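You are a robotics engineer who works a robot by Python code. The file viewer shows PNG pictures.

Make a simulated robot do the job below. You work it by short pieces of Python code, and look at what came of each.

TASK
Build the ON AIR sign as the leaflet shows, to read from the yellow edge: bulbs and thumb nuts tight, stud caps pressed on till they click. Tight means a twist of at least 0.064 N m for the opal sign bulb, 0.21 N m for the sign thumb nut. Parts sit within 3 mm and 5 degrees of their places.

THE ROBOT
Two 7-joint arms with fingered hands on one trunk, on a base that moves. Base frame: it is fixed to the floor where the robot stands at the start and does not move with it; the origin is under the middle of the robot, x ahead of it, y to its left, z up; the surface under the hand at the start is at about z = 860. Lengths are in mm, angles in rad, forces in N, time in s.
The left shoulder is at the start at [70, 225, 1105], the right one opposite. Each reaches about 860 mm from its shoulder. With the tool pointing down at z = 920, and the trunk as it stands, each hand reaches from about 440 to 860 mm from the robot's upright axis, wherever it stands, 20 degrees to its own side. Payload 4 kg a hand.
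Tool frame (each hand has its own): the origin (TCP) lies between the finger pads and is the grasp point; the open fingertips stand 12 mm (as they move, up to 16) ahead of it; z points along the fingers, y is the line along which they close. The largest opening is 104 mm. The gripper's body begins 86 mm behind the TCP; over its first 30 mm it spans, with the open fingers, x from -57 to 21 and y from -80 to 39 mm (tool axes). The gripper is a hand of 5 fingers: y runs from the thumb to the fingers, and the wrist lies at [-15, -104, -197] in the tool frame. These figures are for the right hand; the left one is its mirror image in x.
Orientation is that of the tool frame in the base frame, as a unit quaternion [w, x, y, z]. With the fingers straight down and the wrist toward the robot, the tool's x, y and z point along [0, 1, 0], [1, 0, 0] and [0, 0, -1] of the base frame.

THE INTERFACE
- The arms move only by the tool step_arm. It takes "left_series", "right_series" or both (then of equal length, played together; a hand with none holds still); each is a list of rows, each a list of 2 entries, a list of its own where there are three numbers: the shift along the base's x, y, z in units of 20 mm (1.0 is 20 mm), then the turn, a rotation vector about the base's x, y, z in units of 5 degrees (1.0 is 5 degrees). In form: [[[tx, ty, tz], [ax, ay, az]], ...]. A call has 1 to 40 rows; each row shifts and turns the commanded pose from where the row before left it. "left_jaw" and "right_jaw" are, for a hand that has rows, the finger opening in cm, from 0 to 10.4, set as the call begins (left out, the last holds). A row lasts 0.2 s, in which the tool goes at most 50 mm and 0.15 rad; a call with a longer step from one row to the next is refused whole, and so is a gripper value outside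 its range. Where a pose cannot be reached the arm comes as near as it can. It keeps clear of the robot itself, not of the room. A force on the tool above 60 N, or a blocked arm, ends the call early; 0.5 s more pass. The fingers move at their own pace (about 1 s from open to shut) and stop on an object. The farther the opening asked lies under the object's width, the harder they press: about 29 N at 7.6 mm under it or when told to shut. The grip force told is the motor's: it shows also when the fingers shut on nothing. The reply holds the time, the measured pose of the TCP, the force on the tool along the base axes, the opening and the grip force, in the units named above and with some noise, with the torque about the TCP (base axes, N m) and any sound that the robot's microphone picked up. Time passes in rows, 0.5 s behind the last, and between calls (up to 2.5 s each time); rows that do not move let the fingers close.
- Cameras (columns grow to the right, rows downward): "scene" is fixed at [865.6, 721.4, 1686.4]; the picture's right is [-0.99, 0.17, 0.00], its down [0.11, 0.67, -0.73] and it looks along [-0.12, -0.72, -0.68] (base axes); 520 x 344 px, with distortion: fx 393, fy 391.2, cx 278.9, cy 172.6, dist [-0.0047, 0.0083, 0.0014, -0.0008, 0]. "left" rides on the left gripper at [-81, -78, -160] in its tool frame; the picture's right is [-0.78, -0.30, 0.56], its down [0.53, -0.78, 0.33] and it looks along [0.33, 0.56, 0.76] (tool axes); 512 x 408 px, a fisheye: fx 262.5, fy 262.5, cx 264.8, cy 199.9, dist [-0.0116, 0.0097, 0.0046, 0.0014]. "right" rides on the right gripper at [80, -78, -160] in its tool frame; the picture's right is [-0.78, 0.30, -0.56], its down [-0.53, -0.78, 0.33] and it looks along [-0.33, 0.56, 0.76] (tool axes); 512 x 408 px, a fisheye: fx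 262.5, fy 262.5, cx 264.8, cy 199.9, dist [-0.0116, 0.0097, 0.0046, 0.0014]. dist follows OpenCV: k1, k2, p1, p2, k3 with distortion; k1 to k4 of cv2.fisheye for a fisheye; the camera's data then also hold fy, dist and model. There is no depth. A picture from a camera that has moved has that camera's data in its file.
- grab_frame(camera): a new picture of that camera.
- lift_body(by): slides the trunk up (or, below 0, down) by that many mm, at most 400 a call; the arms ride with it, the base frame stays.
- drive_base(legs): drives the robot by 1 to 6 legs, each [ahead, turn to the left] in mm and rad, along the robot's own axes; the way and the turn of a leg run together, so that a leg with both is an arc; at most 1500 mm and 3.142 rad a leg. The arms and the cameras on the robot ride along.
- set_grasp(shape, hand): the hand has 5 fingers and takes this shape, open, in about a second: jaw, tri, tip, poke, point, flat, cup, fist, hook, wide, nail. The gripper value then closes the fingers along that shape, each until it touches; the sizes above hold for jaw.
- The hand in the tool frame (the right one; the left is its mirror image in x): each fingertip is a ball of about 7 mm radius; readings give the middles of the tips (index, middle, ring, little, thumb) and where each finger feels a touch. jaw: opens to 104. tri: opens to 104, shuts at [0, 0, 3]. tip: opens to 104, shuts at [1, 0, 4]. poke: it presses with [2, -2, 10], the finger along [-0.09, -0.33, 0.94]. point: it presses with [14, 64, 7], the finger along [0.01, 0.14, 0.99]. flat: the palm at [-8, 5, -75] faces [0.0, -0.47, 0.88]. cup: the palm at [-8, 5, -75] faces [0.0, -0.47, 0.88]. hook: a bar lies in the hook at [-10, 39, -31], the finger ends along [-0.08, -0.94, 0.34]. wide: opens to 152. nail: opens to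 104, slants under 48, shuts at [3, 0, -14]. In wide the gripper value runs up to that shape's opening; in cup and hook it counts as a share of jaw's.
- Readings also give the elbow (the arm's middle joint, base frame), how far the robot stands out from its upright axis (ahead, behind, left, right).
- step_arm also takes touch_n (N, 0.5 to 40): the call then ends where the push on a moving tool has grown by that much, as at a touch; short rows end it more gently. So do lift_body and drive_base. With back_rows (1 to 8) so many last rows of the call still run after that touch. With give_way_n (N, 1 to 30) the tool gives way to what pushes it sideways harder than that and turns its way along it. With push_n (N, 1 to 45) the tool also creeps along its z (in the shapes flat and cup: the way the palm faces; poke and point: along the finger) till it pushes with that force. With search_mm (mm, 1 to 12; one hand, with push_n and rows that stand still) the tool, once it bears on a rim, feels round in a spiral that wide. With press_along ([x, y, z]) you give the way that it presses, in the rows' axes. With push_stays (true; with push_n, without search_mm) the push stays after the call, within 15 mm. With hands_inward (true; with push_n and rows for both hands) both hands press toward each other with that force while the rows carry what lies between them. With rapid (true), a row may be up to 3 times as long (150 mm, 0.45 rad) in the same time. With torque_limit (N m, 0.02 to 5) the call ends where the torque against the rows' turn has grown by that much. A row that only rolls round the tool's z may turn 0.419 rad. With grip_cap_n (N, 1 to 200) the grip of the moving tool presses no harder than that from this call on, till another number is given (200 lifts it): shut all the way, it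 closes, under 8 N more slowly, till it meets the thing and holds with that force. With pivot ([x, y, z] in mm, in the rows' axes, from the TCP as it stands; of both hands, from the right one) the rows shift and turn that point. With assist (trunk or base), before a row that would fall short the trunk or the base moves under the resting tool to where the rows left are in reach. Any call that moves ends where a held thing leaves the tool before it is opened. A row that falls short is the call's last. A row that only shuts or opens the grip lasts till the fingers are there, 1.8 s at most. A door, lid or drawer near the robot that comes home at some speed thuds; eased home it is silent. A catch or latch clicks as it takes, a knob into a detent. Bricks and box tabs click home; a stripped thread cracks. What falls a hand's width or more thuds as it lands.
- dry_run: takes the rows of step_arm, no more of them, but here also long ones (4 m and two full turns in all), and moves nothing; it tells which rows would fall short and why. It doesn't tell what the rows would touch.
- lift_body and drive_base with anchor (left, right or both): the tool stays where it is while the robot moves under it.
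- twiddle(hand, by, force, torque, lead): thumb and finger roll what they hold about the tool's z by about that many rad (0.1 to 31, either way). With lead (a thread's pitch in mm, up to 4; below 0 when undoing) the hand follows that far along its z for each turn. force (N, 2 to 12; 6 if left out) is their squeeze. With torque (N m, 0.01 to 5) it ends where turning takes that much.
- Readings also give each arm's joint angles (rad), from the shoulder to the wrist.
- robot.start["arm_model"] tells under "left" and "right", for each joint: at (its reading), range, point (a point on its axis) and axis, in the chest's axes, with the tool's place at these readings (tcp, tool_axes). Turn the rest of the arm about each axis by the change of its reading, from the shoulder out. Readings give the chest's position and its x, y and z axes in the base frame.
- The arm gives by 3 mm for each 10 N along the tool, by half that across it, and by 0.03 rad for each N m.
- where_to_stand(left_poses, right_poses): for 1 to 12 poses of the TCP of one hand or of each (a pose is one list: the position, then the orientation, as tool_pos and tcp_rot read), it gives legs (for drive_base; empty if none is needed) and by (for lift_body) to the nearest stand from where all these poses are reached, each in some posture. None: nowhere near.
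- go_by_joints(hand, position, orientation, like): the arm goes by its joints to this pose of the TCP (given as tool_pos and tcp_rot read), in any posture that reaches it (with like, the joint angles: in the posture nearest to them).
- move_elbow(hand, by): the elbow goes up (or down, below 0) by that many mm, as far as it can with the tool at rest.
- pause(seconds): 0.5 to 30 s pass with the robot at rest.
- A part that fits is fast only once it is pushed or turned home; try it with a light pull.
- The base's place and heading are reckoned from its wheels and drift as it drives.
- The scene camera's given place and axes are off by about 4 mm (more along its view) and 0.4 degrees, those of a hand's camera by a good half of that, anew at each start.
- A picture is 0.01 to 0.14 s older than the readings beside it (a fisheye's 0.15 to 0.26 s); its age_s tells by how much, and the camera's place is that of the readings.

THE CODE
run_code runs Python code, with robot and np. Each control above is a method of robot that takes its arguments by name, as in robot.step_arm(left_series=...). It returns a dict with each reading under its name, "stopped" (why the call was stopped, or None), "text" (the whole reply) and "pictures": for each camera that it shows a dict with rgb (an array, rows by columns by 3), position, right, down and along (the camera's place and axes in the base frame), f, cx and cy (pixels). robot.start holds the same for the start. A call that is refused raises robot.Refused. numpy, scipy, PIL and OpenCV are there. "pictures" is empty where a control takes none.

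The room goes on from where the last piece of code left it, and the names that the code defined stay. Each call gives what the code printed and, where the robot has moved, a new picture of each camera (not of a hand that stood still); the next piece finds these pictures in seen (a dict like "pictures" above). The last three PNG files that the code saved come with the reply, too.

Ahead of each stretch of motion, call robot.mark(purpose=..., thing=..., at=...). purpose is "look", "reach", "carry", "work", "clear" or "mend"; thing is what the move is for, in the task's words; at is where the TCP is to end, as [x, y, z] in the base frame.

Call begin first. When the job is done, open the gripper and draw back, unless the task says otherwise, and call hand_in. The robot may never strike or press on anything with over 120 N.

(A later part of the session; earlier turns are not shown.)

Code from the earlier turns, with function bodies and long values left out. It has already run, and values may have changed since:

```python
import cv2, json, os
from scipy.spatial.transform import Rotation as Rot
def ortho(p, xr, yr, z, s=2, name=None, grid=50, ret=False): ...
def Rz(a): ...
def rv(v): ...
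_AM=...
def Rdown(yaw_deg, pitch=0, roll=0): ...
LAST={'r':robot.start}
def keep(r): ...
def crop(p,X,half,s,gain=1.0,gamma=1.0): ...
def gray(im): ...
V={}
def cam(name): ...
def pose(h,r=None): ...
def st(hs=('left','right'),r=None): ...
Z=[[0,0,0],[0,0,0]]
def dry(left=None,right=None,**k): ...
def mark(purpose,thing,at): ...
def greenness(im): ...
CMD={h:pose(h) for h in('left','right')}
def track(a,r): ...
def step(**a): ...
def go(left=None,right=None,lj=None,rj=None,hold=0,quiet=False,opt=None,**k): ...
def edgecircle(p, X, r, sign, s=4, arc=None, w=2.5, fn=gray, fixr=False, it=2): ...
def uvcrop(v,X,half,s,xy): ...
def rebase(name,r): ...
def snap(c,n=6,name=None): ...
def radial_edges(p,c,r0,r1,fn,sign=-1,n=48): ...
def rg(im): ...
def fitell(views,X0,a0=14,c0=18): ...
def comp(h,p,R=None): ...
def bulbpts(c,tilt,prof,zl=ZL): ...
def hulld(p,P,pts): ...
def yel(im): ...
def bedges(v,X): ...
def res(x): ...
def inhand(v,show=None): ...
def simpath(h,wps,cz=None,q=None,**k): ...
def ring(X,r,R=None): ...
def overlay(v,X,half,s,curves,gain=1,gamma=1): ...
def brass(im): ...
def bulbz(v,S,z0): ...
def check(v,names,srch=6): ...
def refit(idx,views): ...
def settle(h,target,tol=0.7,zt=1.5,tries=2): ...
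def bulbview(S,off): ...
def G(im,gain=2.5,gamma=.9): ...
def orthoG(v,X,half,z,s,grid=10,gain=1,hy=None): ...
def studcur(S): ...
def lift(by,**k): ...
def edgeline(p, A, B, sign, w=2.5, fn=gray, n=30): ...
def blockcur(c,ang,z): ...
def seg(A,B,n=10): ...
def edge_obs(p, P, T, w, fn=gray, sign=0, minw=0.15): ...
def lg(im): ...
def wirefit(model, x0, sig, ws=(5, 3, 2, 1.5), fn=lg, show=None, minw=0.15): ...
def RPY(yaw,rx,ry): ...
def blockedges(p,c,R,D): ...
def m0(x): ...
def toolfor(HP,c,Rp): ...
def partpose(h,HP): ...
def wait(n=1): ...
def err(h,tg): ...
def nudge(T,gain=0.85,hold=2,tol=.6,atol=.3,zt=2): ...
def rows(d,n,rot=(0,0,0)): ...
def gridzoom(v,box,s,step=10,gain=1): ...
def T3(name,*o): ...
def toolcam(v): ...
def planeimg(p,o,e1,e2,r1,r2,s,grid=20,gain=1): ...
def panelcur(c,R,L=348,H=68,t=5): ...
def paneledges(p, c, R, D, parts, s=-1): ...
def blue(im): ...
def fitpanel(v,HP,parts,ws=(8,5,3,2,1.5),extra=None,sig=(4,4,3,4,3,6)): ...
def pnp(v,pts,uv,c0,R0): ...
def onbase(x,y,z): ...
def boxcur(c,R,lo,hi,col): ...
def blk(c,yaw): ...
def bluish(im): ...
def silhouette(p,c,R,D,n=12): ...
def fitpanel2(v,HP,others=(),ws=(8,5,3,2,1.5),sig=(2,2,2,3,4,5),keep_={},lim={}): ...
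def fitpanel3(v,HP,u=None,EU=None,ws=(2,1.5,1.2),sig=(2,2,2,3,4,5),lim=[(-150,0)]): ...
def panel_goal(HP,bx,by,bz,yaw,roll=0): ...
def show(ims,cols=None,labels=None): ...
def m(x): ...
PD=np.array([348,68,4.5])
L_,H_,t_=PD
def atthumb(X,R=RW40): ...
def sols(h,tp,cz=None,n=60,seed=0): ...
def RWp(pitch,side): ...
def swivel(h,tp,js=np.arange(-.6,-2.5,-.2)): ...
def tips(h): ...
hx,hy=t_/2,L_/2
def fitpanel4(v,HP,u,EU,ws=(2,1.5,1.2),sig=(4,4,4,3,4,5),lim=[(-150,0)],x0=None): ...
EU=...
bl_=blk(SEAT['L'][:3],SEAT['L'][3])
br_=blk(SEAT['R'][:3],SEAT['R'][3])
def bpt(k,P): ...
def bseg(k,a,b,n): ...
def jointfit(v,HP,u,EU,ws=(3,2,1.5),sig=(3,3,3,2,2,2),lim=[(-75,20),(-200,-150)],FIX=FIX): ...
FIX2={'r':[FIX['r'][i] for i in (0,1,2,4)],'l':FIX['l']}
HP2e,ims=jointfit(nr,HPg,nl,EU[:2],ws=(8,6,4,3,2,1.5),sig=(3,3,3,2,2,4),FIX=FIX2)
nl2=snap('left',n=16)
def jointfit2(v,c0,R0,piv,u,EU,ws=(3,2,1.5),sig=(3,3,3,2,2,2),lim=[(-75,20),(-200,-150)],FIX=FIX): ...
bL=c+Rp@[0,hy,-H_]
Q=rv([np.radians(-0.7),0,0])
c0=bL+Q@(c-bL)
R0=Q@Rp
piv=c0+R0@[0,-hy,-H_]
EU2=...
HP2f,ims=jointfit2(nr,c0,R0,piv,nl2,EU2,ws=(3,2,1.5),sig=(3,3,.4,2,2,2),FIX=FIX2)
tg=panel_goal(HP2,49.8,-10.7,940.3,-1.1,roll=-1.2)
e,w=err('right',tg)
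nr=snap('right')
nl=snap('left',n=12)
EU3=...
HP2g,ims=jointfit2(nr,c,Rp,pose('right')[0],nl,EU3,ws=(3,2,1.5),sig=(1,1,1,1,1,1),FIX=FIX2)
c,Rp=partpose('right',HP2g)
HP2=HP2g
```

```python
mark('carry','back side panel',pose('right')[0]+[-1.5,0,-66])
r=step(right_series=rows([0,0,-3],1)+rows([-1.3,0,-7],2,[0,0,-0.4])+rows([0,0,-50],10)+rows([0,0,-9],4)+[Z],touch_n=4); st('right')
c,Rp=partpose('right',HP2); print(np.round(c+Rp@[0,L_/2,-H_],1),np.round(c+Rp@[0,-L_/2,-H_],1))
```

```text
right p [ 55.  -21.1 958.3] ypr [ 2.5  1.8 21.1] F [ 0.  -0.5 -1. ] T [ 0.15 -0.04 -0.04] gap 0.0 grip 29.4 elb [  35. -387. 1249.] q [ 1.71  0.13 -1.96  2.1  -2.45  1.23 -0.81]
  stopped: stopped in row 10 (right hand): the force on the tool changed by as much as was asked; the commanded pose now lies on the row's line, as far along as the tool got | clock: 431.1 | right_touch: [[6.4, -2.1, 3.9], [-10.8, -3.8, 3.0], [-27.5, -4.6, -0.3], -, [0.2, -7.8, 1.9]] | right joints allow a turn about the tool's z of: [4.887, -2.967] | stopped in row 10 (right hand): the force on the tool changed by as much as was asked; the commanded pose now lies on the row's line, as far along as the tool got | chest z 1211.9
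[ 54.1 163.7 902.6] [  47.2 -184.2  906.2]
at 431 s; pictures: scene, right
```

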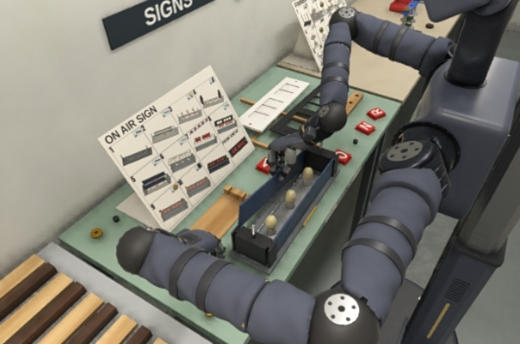

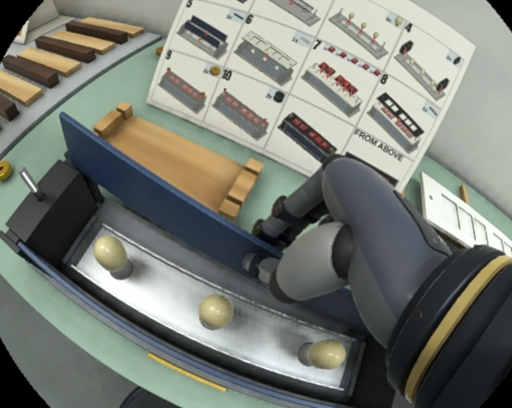

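```python
wait(); st('right')
nr=snap('right'); nl=snap('left',n=12)
c,Rp=partpose('right',HP2); p=pose('right')[0]
Q=rv([np.radians(11),0,0]); c0=p+Q@(c-p); R0=Q@Rp
pc=boxcur(c0,R0,[-hx,-hy,-H_],[hx,hy,0],(255,0,0))
show([overlay(nr,[45,60,930],130,2.6,pc+bl_,1.2,.6),overlay(nl,[45,100,950],85,4,pc+bl_+br_,1.2,.6),crop(cam(nl),[52,168,945],28,12,1.5,.6),crop(cam(nr),[52,168,945],28,12,1.5,.6)],2)
```

```text
right p [ 54.6 -21.2 958.1] ypr [ 2.5  1.8 21.1] F [ 0.  -1.1 -0.1] T [ 0.13  0.   -0.03] gap 0.0 grip 28.8 elb [  34. -388. 1254.] q [ 1.71  0.13 -1.96  2.11 -2.46  1.23 -0.81]
  stopped: None | clock: 431.7 | left_mean force: [-0.2, 0.15, -0.03] | right_mean force: [-0.58, -0.09, -0.3] | right_touch: [[6.2, -2.2, 3.9], [-11.4, -4.0, 2.5], [-27.8, -4.6, -0.2], -, [0.6, -7.7, 2.2]] | chest z 1212.0
at 432 s; pictures: scene, v034.png
```

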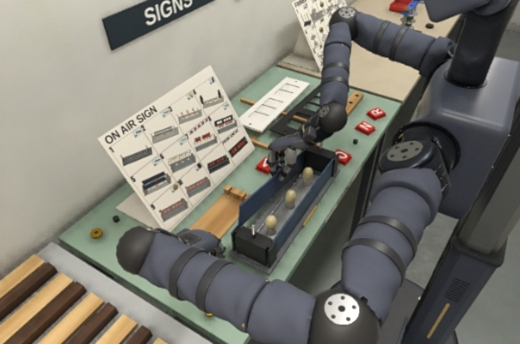

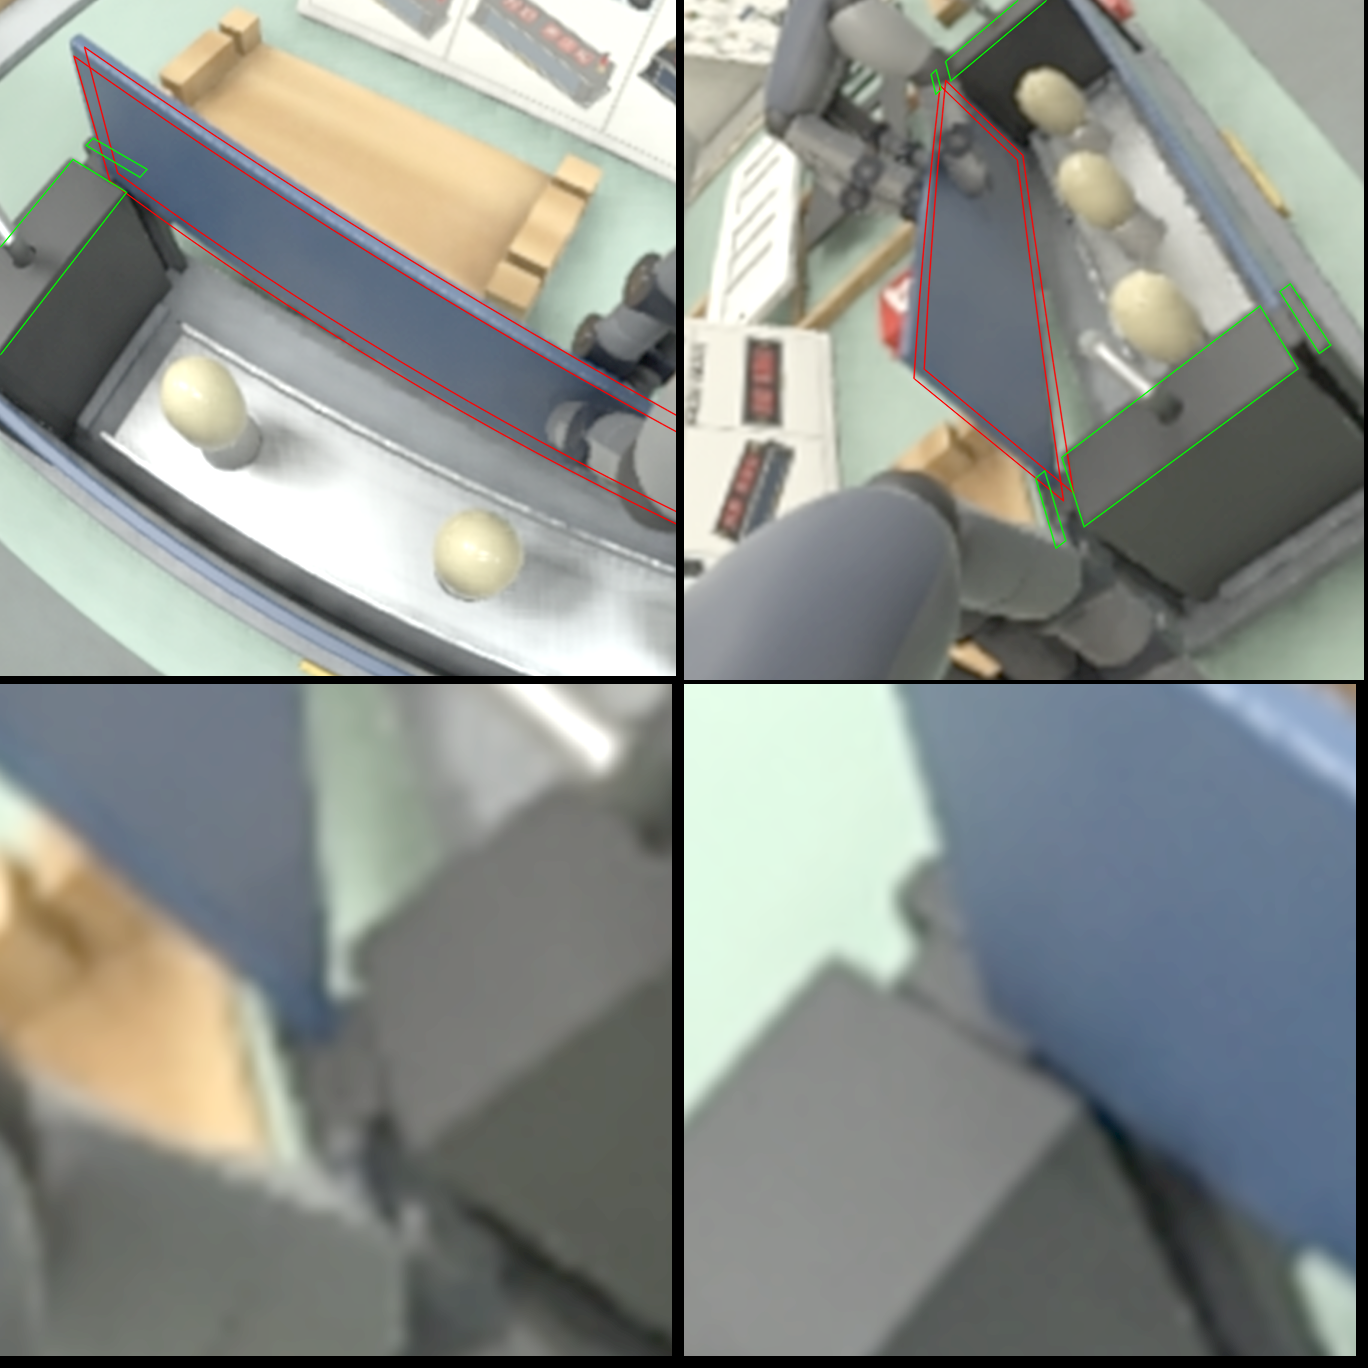

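```python
Q=rv([np.radians(12.2),0,0]); c0=p+Q@(c-p); R0=Q@Rp
EU4=[EU[0],seg(np.array([-hx,160,-H_]),np.array([-hx,20,-H_]),18),seg(np.array([hx,hy,-6.]),np.array([hx,hy,-58]),9)]
HP2h,ims=jointfit2(nr,c0,R0,pose('right')[0],nl,EU4,ws=(5,4,3,2,1.5),sig=(2,2,2,2,2,2),FIX=FIX2,lim=[(-75,20),(-200,-125)])
c,Rp=partpose('right',HP2h); pc=boxcur(c,Rp,[-hx,-hy,-H_],[hx,hy,0],(255,0,0))
show(ims[:1]+ims[2:]+[overlay(nl,[52,168,945],28,12,bl_+pc,1.3,.6),overlay(nr,[52,168,945],28,12,bl_+pc,1.3,.6)],2)
```

```text
panel [ 49.6 -15.3 974.8] yaw,tiltY,rollX [-1.27 -0.34 11.94] sd [0.7  0.39 0.94 0.22 0.33 0.17]
cams [-1.04 -0.24  1.84  0.01  0.03 -0.01 -0.36  0.68  0.9  -0.13  0.07  0.02]
 bottom L [ 53.9 168.9 944.3] bottom R [  46.8 -171.5  872.3] TCP off plane 5.0
at 432 s; pictures: v035.png
```

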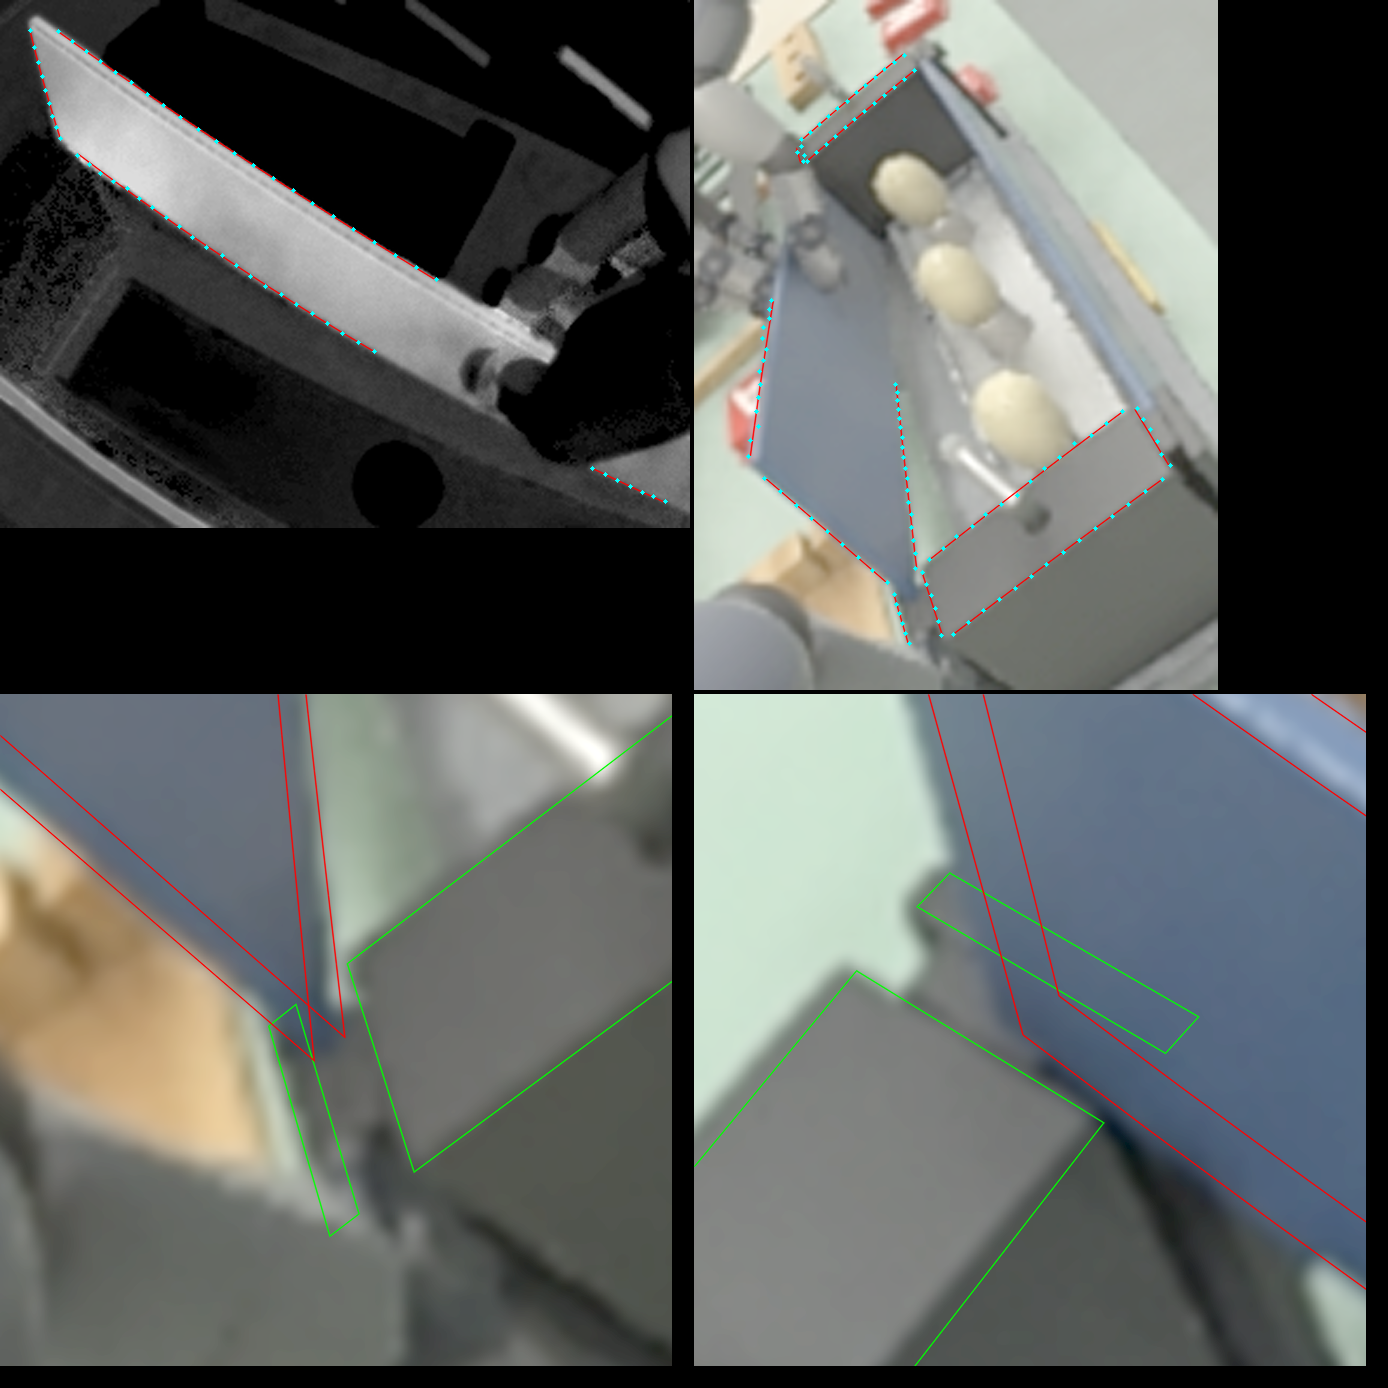

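```python
HP2=HP2h
def goal2(HP,L,Rr_):
    L=np.array(L,float); Rr_=np.array(Rr_,float); d=L-Rr_; yaw=np.degrees(np.arctan2(-d[0],d[1])); roll=np.degrees(np.arcsin(d[2]/348))
    Rp=Rz(np.radians(yaw))@rv([np.radians(roll),0,0]); return toolfor(HP,L+Rp@[0,-hy,H_],Rp)
tg=goal2(HP2,(51.6,162.3,941.5),(45.6,-185.4,924))
mark('mend','back side panel',tg[0])
e,w=err('right',tg); print(e,w, CMD['right'][0]-pose('right')[0])
step(right_series=rows(e,8,w)+[Z]*3); wait()
print(err('right',tg)); st('right')
nr=snap('right'); nl=snap('left',n=12)
c,Rp=partpose('right',HP2)
HP2i,ims=jointfit2(nr,c,Rp,pose('right')[0],nl,EU4,ws=(3,2,1.5),sig=(1.5,1.5,1.5,1,1,1),FIX=FIX2,lim=[(-75,20),(-200,-140)])
show([crop(cam(nl),[52,168,945],28,12,1.5,.6),crop(cam(nr),[52,168,945],28,12,1.5,.6)],2)
```

```text
[-1.21685907 -2.0651252  26.9209763 ] [-9.04940113  0.51558158  0.25169004] [0.43632174 0.09809861 0.2       ]
(array([0.39680209, 0.54372467, 0.9209763 ]), array([0.04876458, 0.18012369, 0.14146715]))
right p [ 53.  -23.8 984.1] ypr [ 2.8  1.1 12.1] F [-0.   0.6 -1.2] T [-0.01 -0.01  0.02] gap 0.0 grip 28.9 elb [  31. -363. 1289.] q [ 1.82  0.06 -1.9   2.06 -2.21  1.3  -0.95]
  stopped: None | clock: 434.4 | left_mean force: [-0.06, -0.11, 0.16] | right_mean force: [0.3, 0.16, -1.11] | right_touch: [[5.9, -2.7, 4.7], [-10.8, -4.9, 2.6], [-27.5, -4.9, 0.0], -, [0.9, -7.4, 1.2]] | chest z 1212.0
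panel [ 48.7 -14.7 998.1] yaw,tiltY,rollX [-1.15 -0.26  0.31] sd [0.58 0.39 0.9  0.19 0.32 0.16]
cams [-0.7  -0.33  1.17  0.01  0.11  0.05  0.04  0.42  0.27 -0.18  0.11  0.03]
 bottom L [ 52.5 159.6 931.1] bottom R [  45.5 -188.3  929.2] TCP off plane 4.4
at 434 s; pictures: scene, right, v036.png
```

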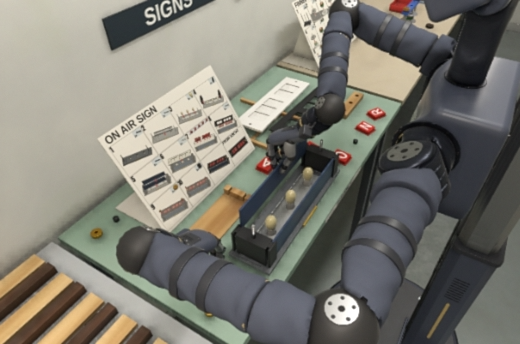

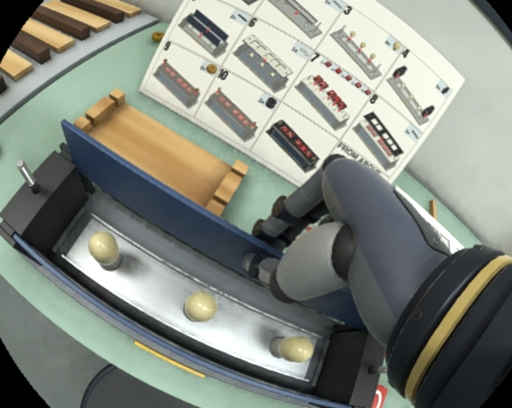

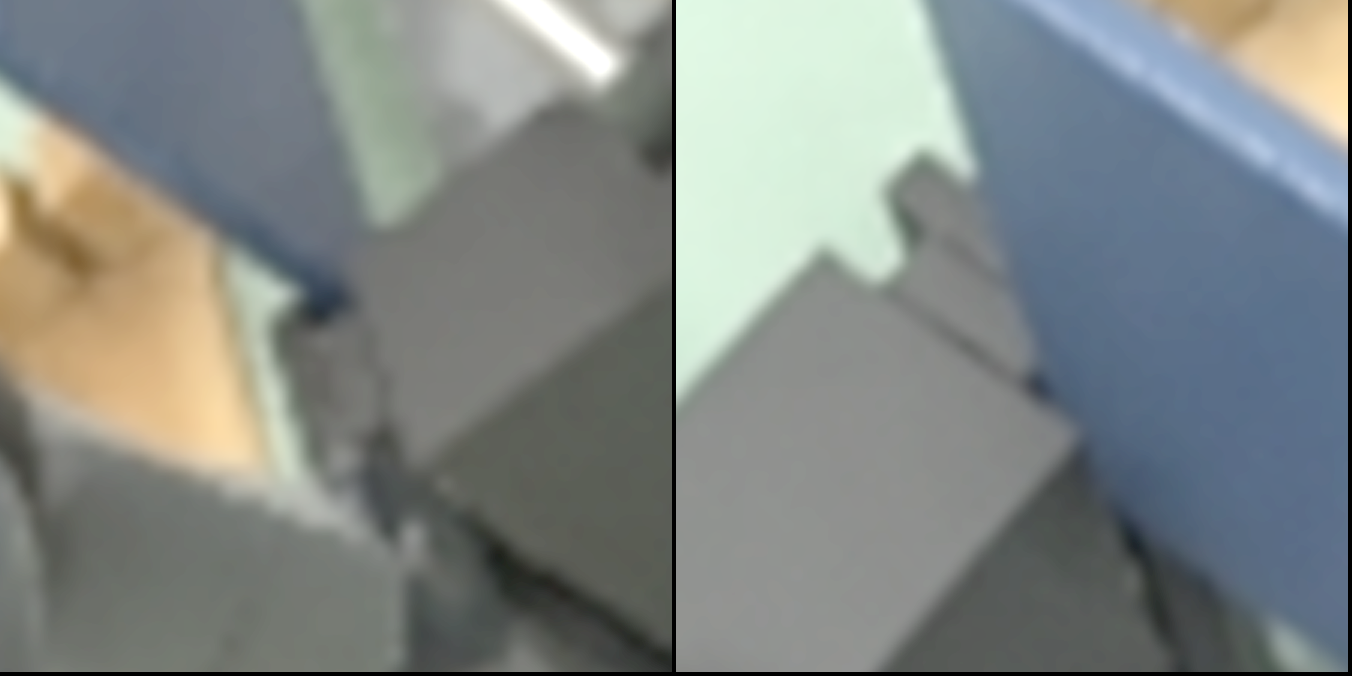

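```python
HP2=HP2i
mark('carry','back side panel',pose('right')[0]+[0,1.5,-57])
r=step(right_series=rows([0,1.6,-15],3),touch_n=4); st('right')
Tq=np.array(r['right_torque']) if 'right_torque' in r else None
print([k for k in r if 'torq' in k],Tq)
if not r['stopped'] and Tq is not None and np.abs(Tq).max()<0.1:
    r=step(right_series=rows([0,0,-35],7)+rows([0,0,-10],4)+[Z],touch_n=4); st('right')
c,Rp=partpose('right',HP2); print(np.round(c+Rp@[0,L_/2,-H_],1),np.round(c+Rp@[0,-L_/2,-H_],1))
```

```text
right p [ 53.1 -22.2 970. ] ypr [ 2.8  1.  12.1] F [ 0.3  0.6 -2.2] T [-0.02  0.01 -0.02] gap 0.0 grip 29.1 elb [  31. -357. 1275.] q [ 1.79  0.04 -1.92  2.05 -2.25  1.3  -0.93]
  stopped: None | clock: 435.4 | right_touch: [[6.3, -3.0, 3.8], [-10.3, -4.1, 3.0], [-27.5, -4.3, 0.0], -, [0.0, -7.7, 1.8]] | right joints allow a turn about the tool's z of: [4.712, -2.793] | chest z 1212.0
['left_ft_torque', 'right_ft_torque'] None
[ 52.5 161.3 917.1] [  45.6 -186.7  915. ]
at 435 s; pictures: scene, right
```

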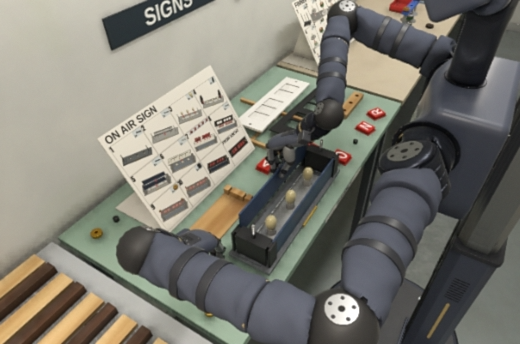

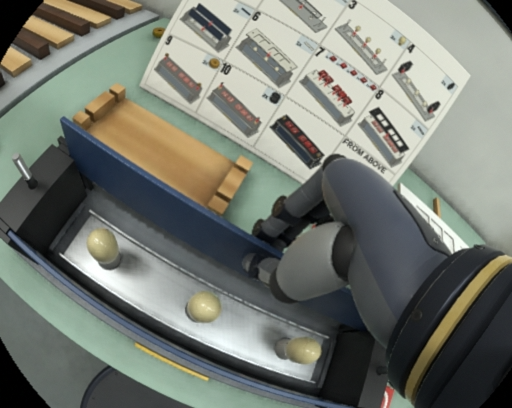

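```python
r=step(right_series=rows([0,0.3,-35],7)+rows([0,0,-10],4)+[Z],touch_n=4); st('right')
c,Rp=partpose('right',HP2); print(np.round(c+Rp@[0,L_/2,-H_],1),np.round(c+Rp@[0,-L_/2,-H_],1))
nr=snap('right'); nl=snap('left')
show([crop(cam(nl),[52,168,945],28,12,1.5,.6),crop(cam(nr),[52,168,945],28,12,1.5,.6),crop(cam(nl),[45,-188,945],22,15,1.5,.6)],2)
```

```text
right p [ 53.3 -20.5 926. ] ypr [ 2.8  1.  12.2] F [-1.  -0.3  0.2] T [-0.02 -0.   -0.02] gap 0.0 grip 28.8 elb [  36. -350. 1247.] q [ 1.7   0.01 -2.    2.01 -2.36  1.28 -0.88]
  stopped: None | clock: 438.0 | right_touch: [[6.5, -3.0, 4.8], [-10.9, -4.2, 2.9], [-27.1, -5.1, 0.1], -, [0.2, -8.1, 1.8]] | right joints allow a turn about the tool's z of: [5.236, -2.618] | chest z 1212.0
[ 52.8 163.  873.5] [  45.8 -184.9  870.7]
at 438 s; pictures: scene, right, v037.png
```

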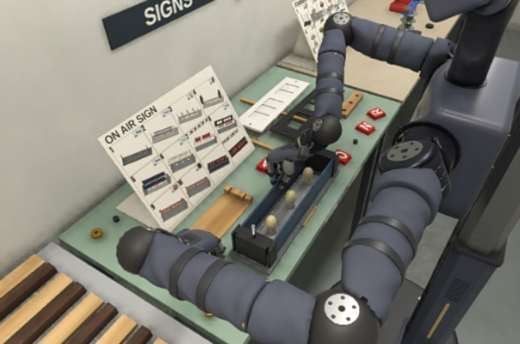

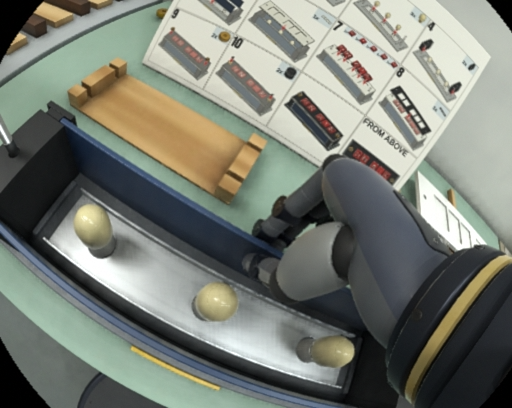

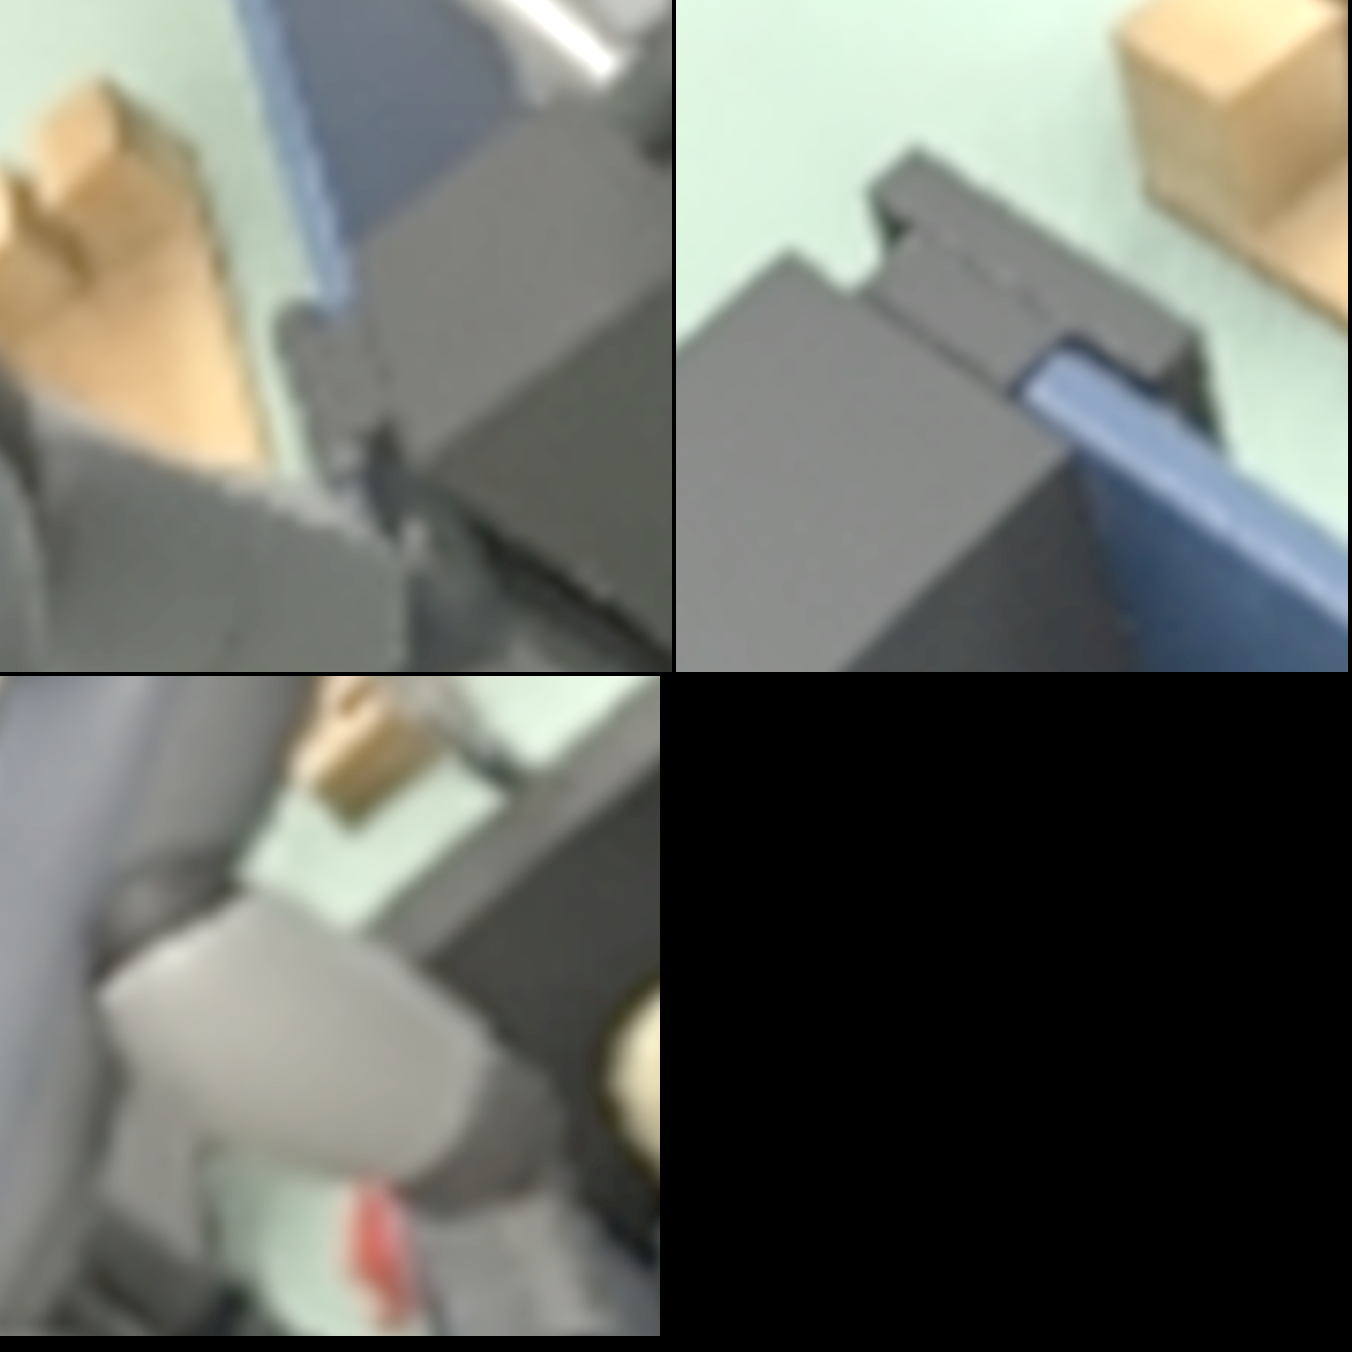

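```python
Rt0=Rdown(-1,0,2.9)
wp=[(np.array([53,-22,985.]),CMD['right'][1]),(np.array([170,-260,1010.]),Rdown(0,0,6)),(np.array([296,-459,960.]),Rt0),(np.array([296,-459,880.]),Rt0),(np.array([296,-459,960.]),Rt0),(np.array([190,-380,1030.]),Rdown(-45)),(np.array([90,-270,1030.]),Rdown(-100)),(np.array([30,-120,1030.]),Rdown(-160)),(np.array([3,-10,1000.]),Rdown(-181)),(np.array([3,-10,948.]),Rdown(-181))]
simpath('right',wp)
print(_AM['right']['rng'])
dry(right=wp)
```

```text
0 [ 54. -21. 937.] [ 1.73  0.03 -1.98  2.02 -2.33  1.28 -0.9 ] 0.0 0.0 elb [  36. -351. 1256.]
3 [ 79. -74. 990.] [ 1.85  0.22 -1.93  2.11 -2.2   1.24 -1.04] 0.0 0.0 elb [  23. -414. 1297.]
6 [ 126. -170. 1001.] [ 1.92  0.5  -2.01  2.14 -2.17  1.12 -1.28] 0.0 0.0 elb [ -11. -503. 1307.]
9 [ 174. -265. 1006.] [ 1.98  0.73 -2.1   2.06 -2.1   0.99 -1.58] 0.0 0.0 elb [ -54. -566. 1305.]
12 [ 230. -354.  986.] [ 1.95  0.85 -2.18  1.85 -2.02  0.82 -1.89] 0.0 0.0 elb [ -76. -595. 1288.]
15 [ 285. -442.  961.] [ 1.88  0.87 -2.21  1.54 -1.83  0.65 -2.25] 0.0 0.0 elb [ -76. -600. 1270.]
18 [ 295. -458.  935.] [ 1.82  0.85 -2.23  1.46 -1.82  0.59 -2.29] 0.0 0.0 elb [ -69. -596. 1257.]
21 [ 248. -424.  991.] [ 2.    0.84 -2.23  1.76 -2.03  0.99 -1.67] 0.0 0.0 elb [ -78. -594. 1297.]
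24 [ 198. -385. 1022.] [ 2.07  0.72 -2.19  1.91 -1.94  1.38 -1.21] 0.0 0.0 elb [ -61. -564. 1326.]
27 [ 157. -343. 1030.] [ 2.05  0.55 -2.12  1.92 -1.73  1.64 -0.78] 0.0 0.0 elb [ -32. -517. 1338.]
30 [ 118. -301. 1030.] [ 2.01  0.39 -2.05  1.86 -1.47  1.79 -0.36] 0.0 0.0 elb [  -7. -471. 1337.]
33 [  85. -254. 1030.] [ 1.97  0.26 -2.    1.75 -1.21  1.86  0.03] 0.0 0.0 elb [   9. -429. 1330.]
36 [  63. -202. 1030.] [ 1.93  0.14 -1.97  1.6  -0.96  1.84  0.38] 0.0 0.0 elb [  19. -390. 1321.]
39 [  41. -148. 1030.] [ 1.91  0.06 -1.95  1.49 -0.76  1.75  0.72] 0.0 0.0 elb [  23. -362. 1314.]
42 [  18.  -69. 1016.] [ 1.86 -0.07 -1.94  1.38 -0.61  1.57  1.05] 0.0 0.0 elb [  25. -320. 1300.]
45 [  3. -10. 960.] [ 1.76 -0.2  -1.99  1.27 -0.6   1.4   1.19] 0.0 0.0 elb [  26. -277. 1263.]
end [ 1.73 -0.21 -2.    1.26 -0.61  1.38  1.18] 0.0 0.0
[[-1.15192  2.96706]
 [-0.40143  2.56563]
 [-2.56563  2.56563]
 [ 0.03491  2.51327]
 [-2.86234  2.86234]
 [-2.00713  2.00713]
 [-3.00197  3.00197]]
25 rows: every row is in reach
right fingertips at the last pose, as now bent (base frame): [[687.0, -9.0, 944.0], [697.0, 5.0, 945.0], [709.0, 16.0, 948.0], [718.0, 30.0, 960.0], [701.0, -13.0, 946.0]]
at 438 s; pictures: scene
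```

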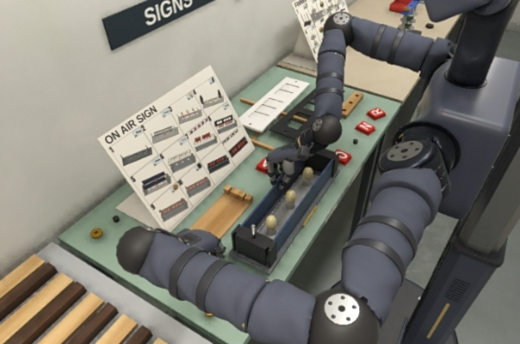

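```python
mark('clear','back side panel',[53,-22,985])
CMD['right']=(CMD['right'][0],CMD['right'][1])
r=step(right_series=[Z]*2+rows([0,0,30],3),right_jaw=1.5)
mark('reach','white letter tray',[296,-459,877])
go(right=[(np.array([60,-35,995.]),CMD['right'][1]),(np.array([170,-260,1010.]),Rdown(0,0,6)),(np.array([292,-459,950.]),Rt0)],rj=100,hold=1,quiet=True)
keep(robot.set_grasp(shape='wide',hand='right')); wait(); st('right'); print(np.round(LAST['r']['right_fingertips']))
nr=snap('right'); nl=snap('left')
im1=ortho(cam(nr),(130,400),(-700,-220),880,s=2.5,ret=True)
show([cv2.resize(cam(nr)['rgb'],None,fx=2,fy=2,interpolation=cv2.INTER_CUBIC)])
```

```text
right p [ 288.8 -460.7  950.2] ypr [-1.2 -0.   2.9] F [ 0.  -0.5 -0.3] T [-0.03  0.04 -0.01] gap 150.9 grip 0.1 elb [ -81. -606. 1254.] q [ 1.81  0.9  -2.14  1.5  -1.83  0.66 -2.32]
  stopped: None | clock: 445.4 | left_mean force: [0.08, 0.14, 0.01] | right_mean force: [-0.13, 0.12, -0.24] | chest z 1210.1
[[  6.  82. -14.]
 [-11.  83. -13.]
 [-26.  84. -18.]
 [-46.  78. -37.]
 [  1. -84. -15.]]
at 445 s; pictures: scene, right, v038.png
```

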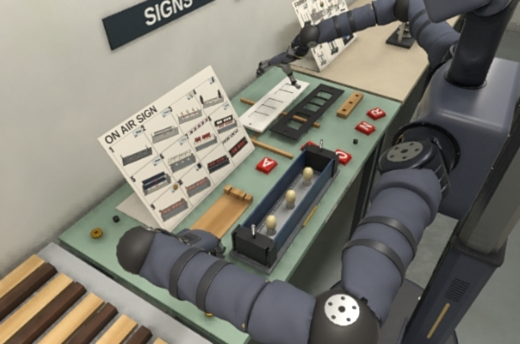

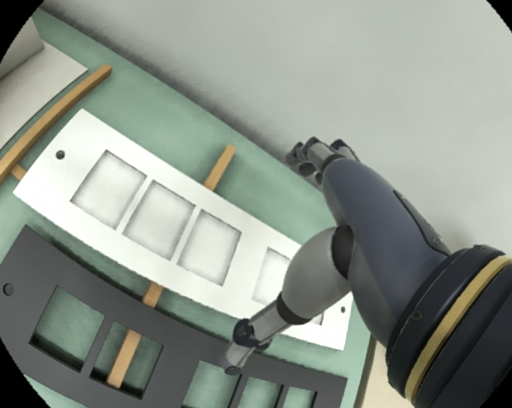

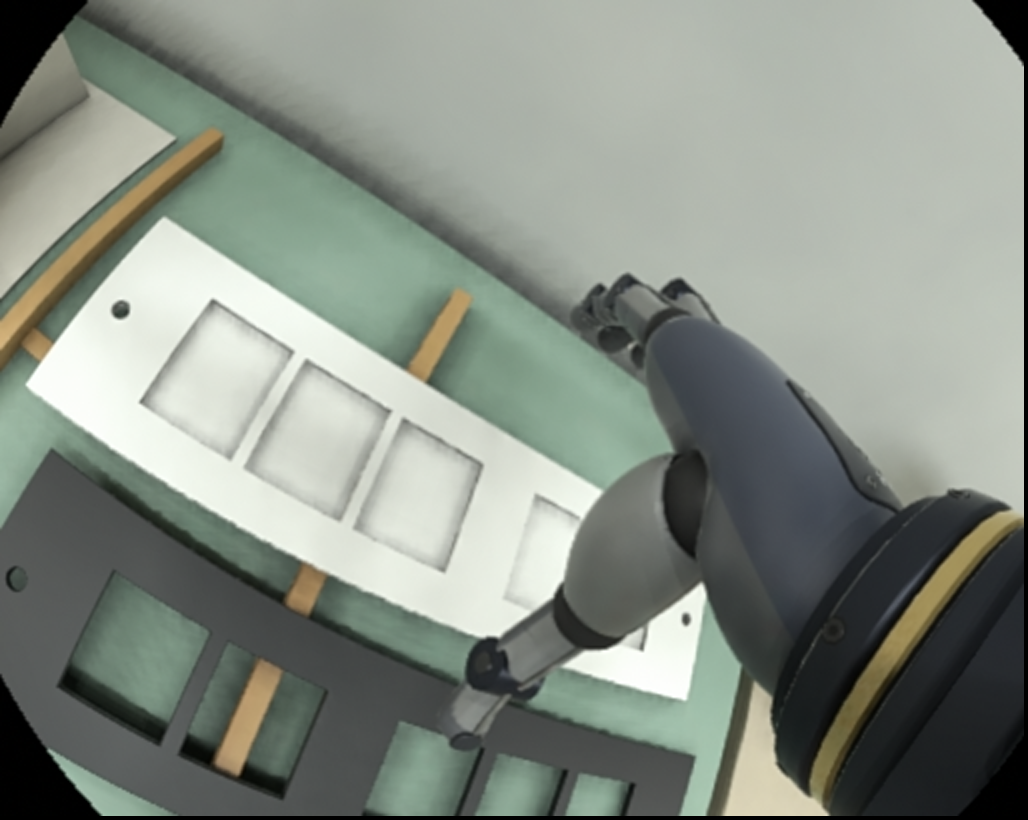

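```python
def sg(a,b,n): return seg(np.array(a,float),np.array(b,float),n)
def circ(c,r,n=16,a0=0,a1=360):
    t=np.radians(np.linspace(a0,a1,n,endpoint=(a1-a0)<360)); return np.array(c,float)+np.c_[r*np.cos(t),r*np.sin(t),0*t]
def rect(cx,cy,a,b,z=0,n=6,which='FNLR',m=3):
    E={'F':sg((cx+a,cy+b-m,z),(cx+a,cy-b+m,z),n),'N':sg((cx-a,cy+b-m,z),(cx-a,cy-b+m,z),n),'L':sg((cx+a-m,cy+b,z),(cx-a+m,cy+b,z),n),'R':sg((cx+a-m,cy-b,z),(cx-a+m,cy-b,z),n)}
    return [E[k] for k in which]
def PR(x): return x[:3],Rz(np.radians(x[3]))@rv([0,np.radians(x[4]),0])@rv([np.radians(x[5]),0,0])
P=cam(nr)
c0,R0=pnp(nr,[(0,185,0),(0,-185,0),(54,201,0),(-54,201,0),(-54,-201,0)],[(60.2,154.4),(342.8,309.3),(82,108.5),(13,192),(343.5,349)],np.array([296,-459,879.5]),Rz(np.radians(-1))@rv([np.radians(2.9),0,0]))
print(c0,Rot.from_matrix(R0).as_euler('ZYX',degrees=True))
def traym(x):
    c,R=PR(x); hl,hw,th,pa,pb=x[6:11]; pc=x[11:16]; px=x[16]; hr=x[17]
    E=[sg((hw,hl-5,0),(hw,-110,0),24),sg((hw-5,hl,0),(-hw+5,hl,0),10),sg((-hw,hl-5,-th),(-hw,-10,-th),20),sg((-hw,-85,-th),(-hw,-hl+5,-th),8),sg((0,-hl,0),(-hw+5,-hl,0),6),circ((0,185,0),hr),circ((0,-185,0),hr,10)]
    for i in range(3): E+=rect(px,pc[i],pa,pb)
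    E+=rect(px,pc[3],pa,pb,which='L')+[sg((px+pa,pc[3]+pb-3,0),(px+pa,pc[3]-8,0),4)]+[sg((px-pa+3,pc[4]-pb,0),(px-pa+12,pc[4]-pb,0),3)]
    return [(P,e@R.T+c) for e in E]
x0=np.r_[c0,Rot.from_matrix(R0).as_euler('ZYX',degrees=True),201,54,8,30,24.5,125,70,15,-68,-123,0,4.5]
x,sd,ims=wirefit(traym,x0,[10,10,5,3,3,3,3,3,2,3,3,5,5,5,5,5,2,1],ws=(4,3,2,1.5),fn=gray,show=1300,minw=.2)
print(np.round(x,2)); print(np.round(sd,2)); show(ims)
```

```text
[-0.  -0.1  0.1 -0.5  0.3  0.1 -0.2  0.1 -0.2  0.4]
[ 297.0973227  -456.49699457  879.76457889] [1.10676463 1.06039954 3.18516371]
[ 296.84 -456.28  879.73    0.96   -0.45    3.2   201.97   53.61    7.39   30.94   24.85  125.94   69.98   14.07  -69.72 -125.8    -0.27    4.53]
[0.17 0.34 0.3  0.06 0.32 0.14 0.21 0.19 1.7  0.11 0.08 0.26 0.36 0.42 0.5  0.52 0.12 0.1 ]
at 445 s; pictures: v039.png
```

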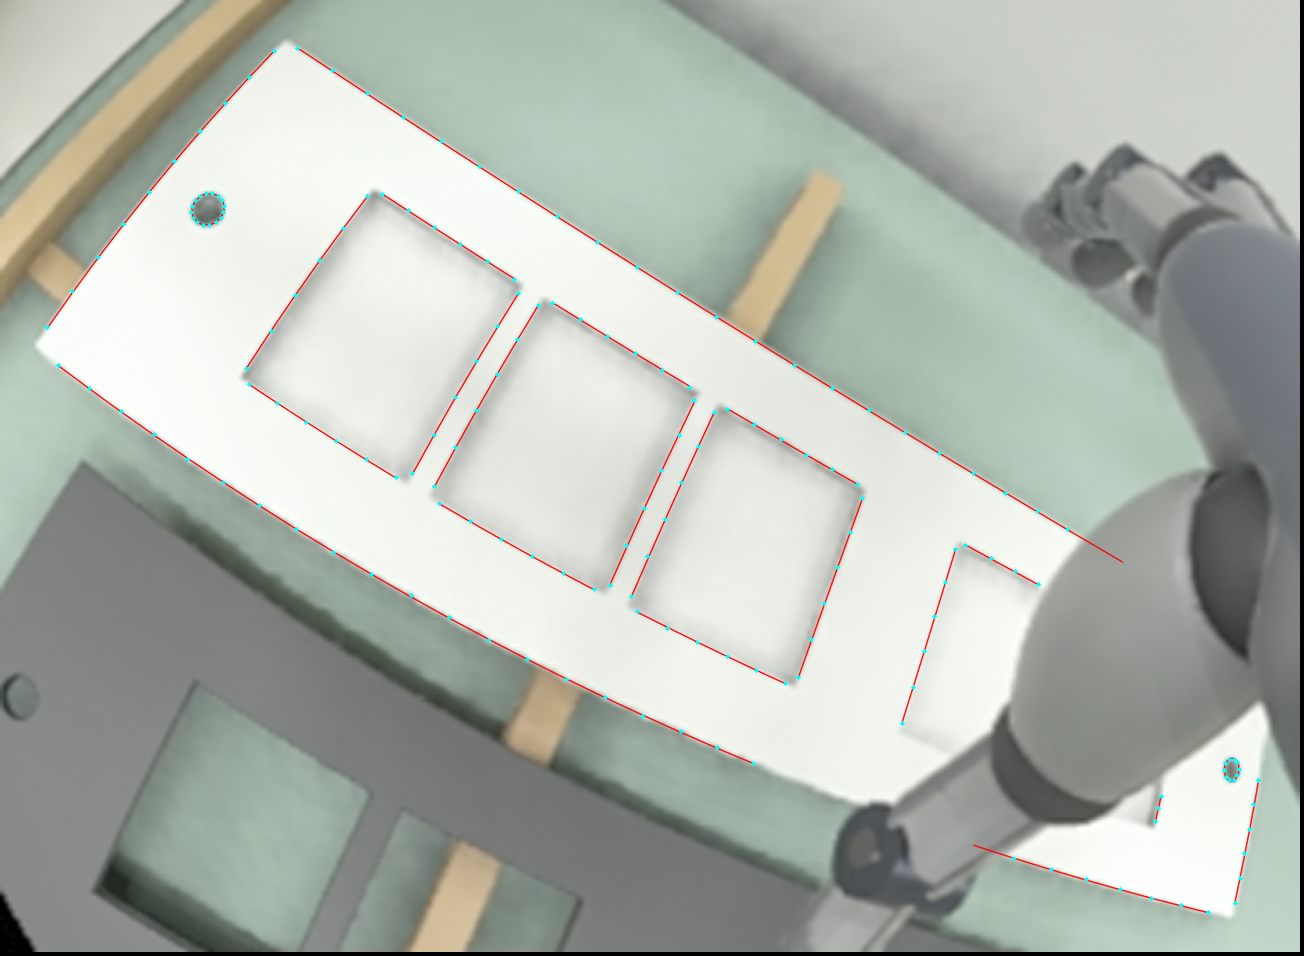

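```python
TR0=PR(x); TD=x[6:].copy()
c0,R0=pnp(nr,[(0,185,0),(53.6,202,0),(53.6,-202,0)],[(8.3,289.3),(26,224.5),(347,378)],np.array([162,-481,878.]),Rz(np.radians(-2.5))@rv([np.radians(3.2),0,0]))
print(c0,Rot.from_matrix(R0).as_euler('ZYX',degrees=True))
Pf=dict(P); Pf['rgb']=G(P['rgb'],1.3,.6)
def facem(x):
    c,R=PR(x); hl,hw,th,pa,pb=x[6:11]; pc=x[11:16]; px=x[16]; hr=x[17]
    E=[sg((hw,hl-5,0),(hw,10,0),18),sg((hw,-60,0),(hw,-hl+5,0),12),sg((hw-5,hl,0),(15,hl,0),6),sg((hw-5,-hl,0),(10,-hl,0),6),circ((0,185,0),hr)]
    for i in range(2): E+=rect(px,pc[i],pa,pb,which='FNR' if i else 'FNRL')
    for i in range(2,5): E+=rect(px,pc[i],pa,pb,which='F')+[sg((px+pa-3,pc[i]+pb,0),(px+5,pc[i]+pb,0),4),sg((px+pa-3,pc[i]-pb,0),(px+5,pc[i]-pb,0),4)]
    return [(Pf,e@R.T+c) for e in E]
x0=np.r_[c0,Rot.from_matrix(R0).as_euler('ZYX',degrees=True),202,53.6,5,28,22,126,70,-14,-70,-126,0,4.5]
xf,sd,ims=wirefit(facem,x0,[10,10,5,3,3,3,.5,.5,2,4,4,.5,.5,.5,.5,.5,.5,1],ws=(5,4,3,2,1.5),fn=gray,show=1300,minw=.2)
print(np.round(xf,2)); print(np.round(sd,2)); show(ims)
FC0=PR(xf); print('face far edge',FC0[0]+FC0[1]@[53.6,25,0])
```

```text
[-0.  0.  0. -0.  0.  0.]
[ 163.12439893 -481.71759377  876.16885999] [-2.15091196  2.13515629  2.81597664]
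[ 163.52 -480.98  875.62   -2.07    0.44    2.74  202.12   53.84    5.     28.02   23.8   126.16   70.83  -14.28  -70.19 -125.94   -0.48    5.09]
[0.19 0.19 0.32 0.05 0.76 0.12 0.26 0.19 2.   0.12 0.09 0.2  0.28 0.28 0.29 0.32 0.17 0.1 ]
face far edge [ 217.99107136 -457.95764218  876.40384111]
at 445 s; pictures: v040.png
```

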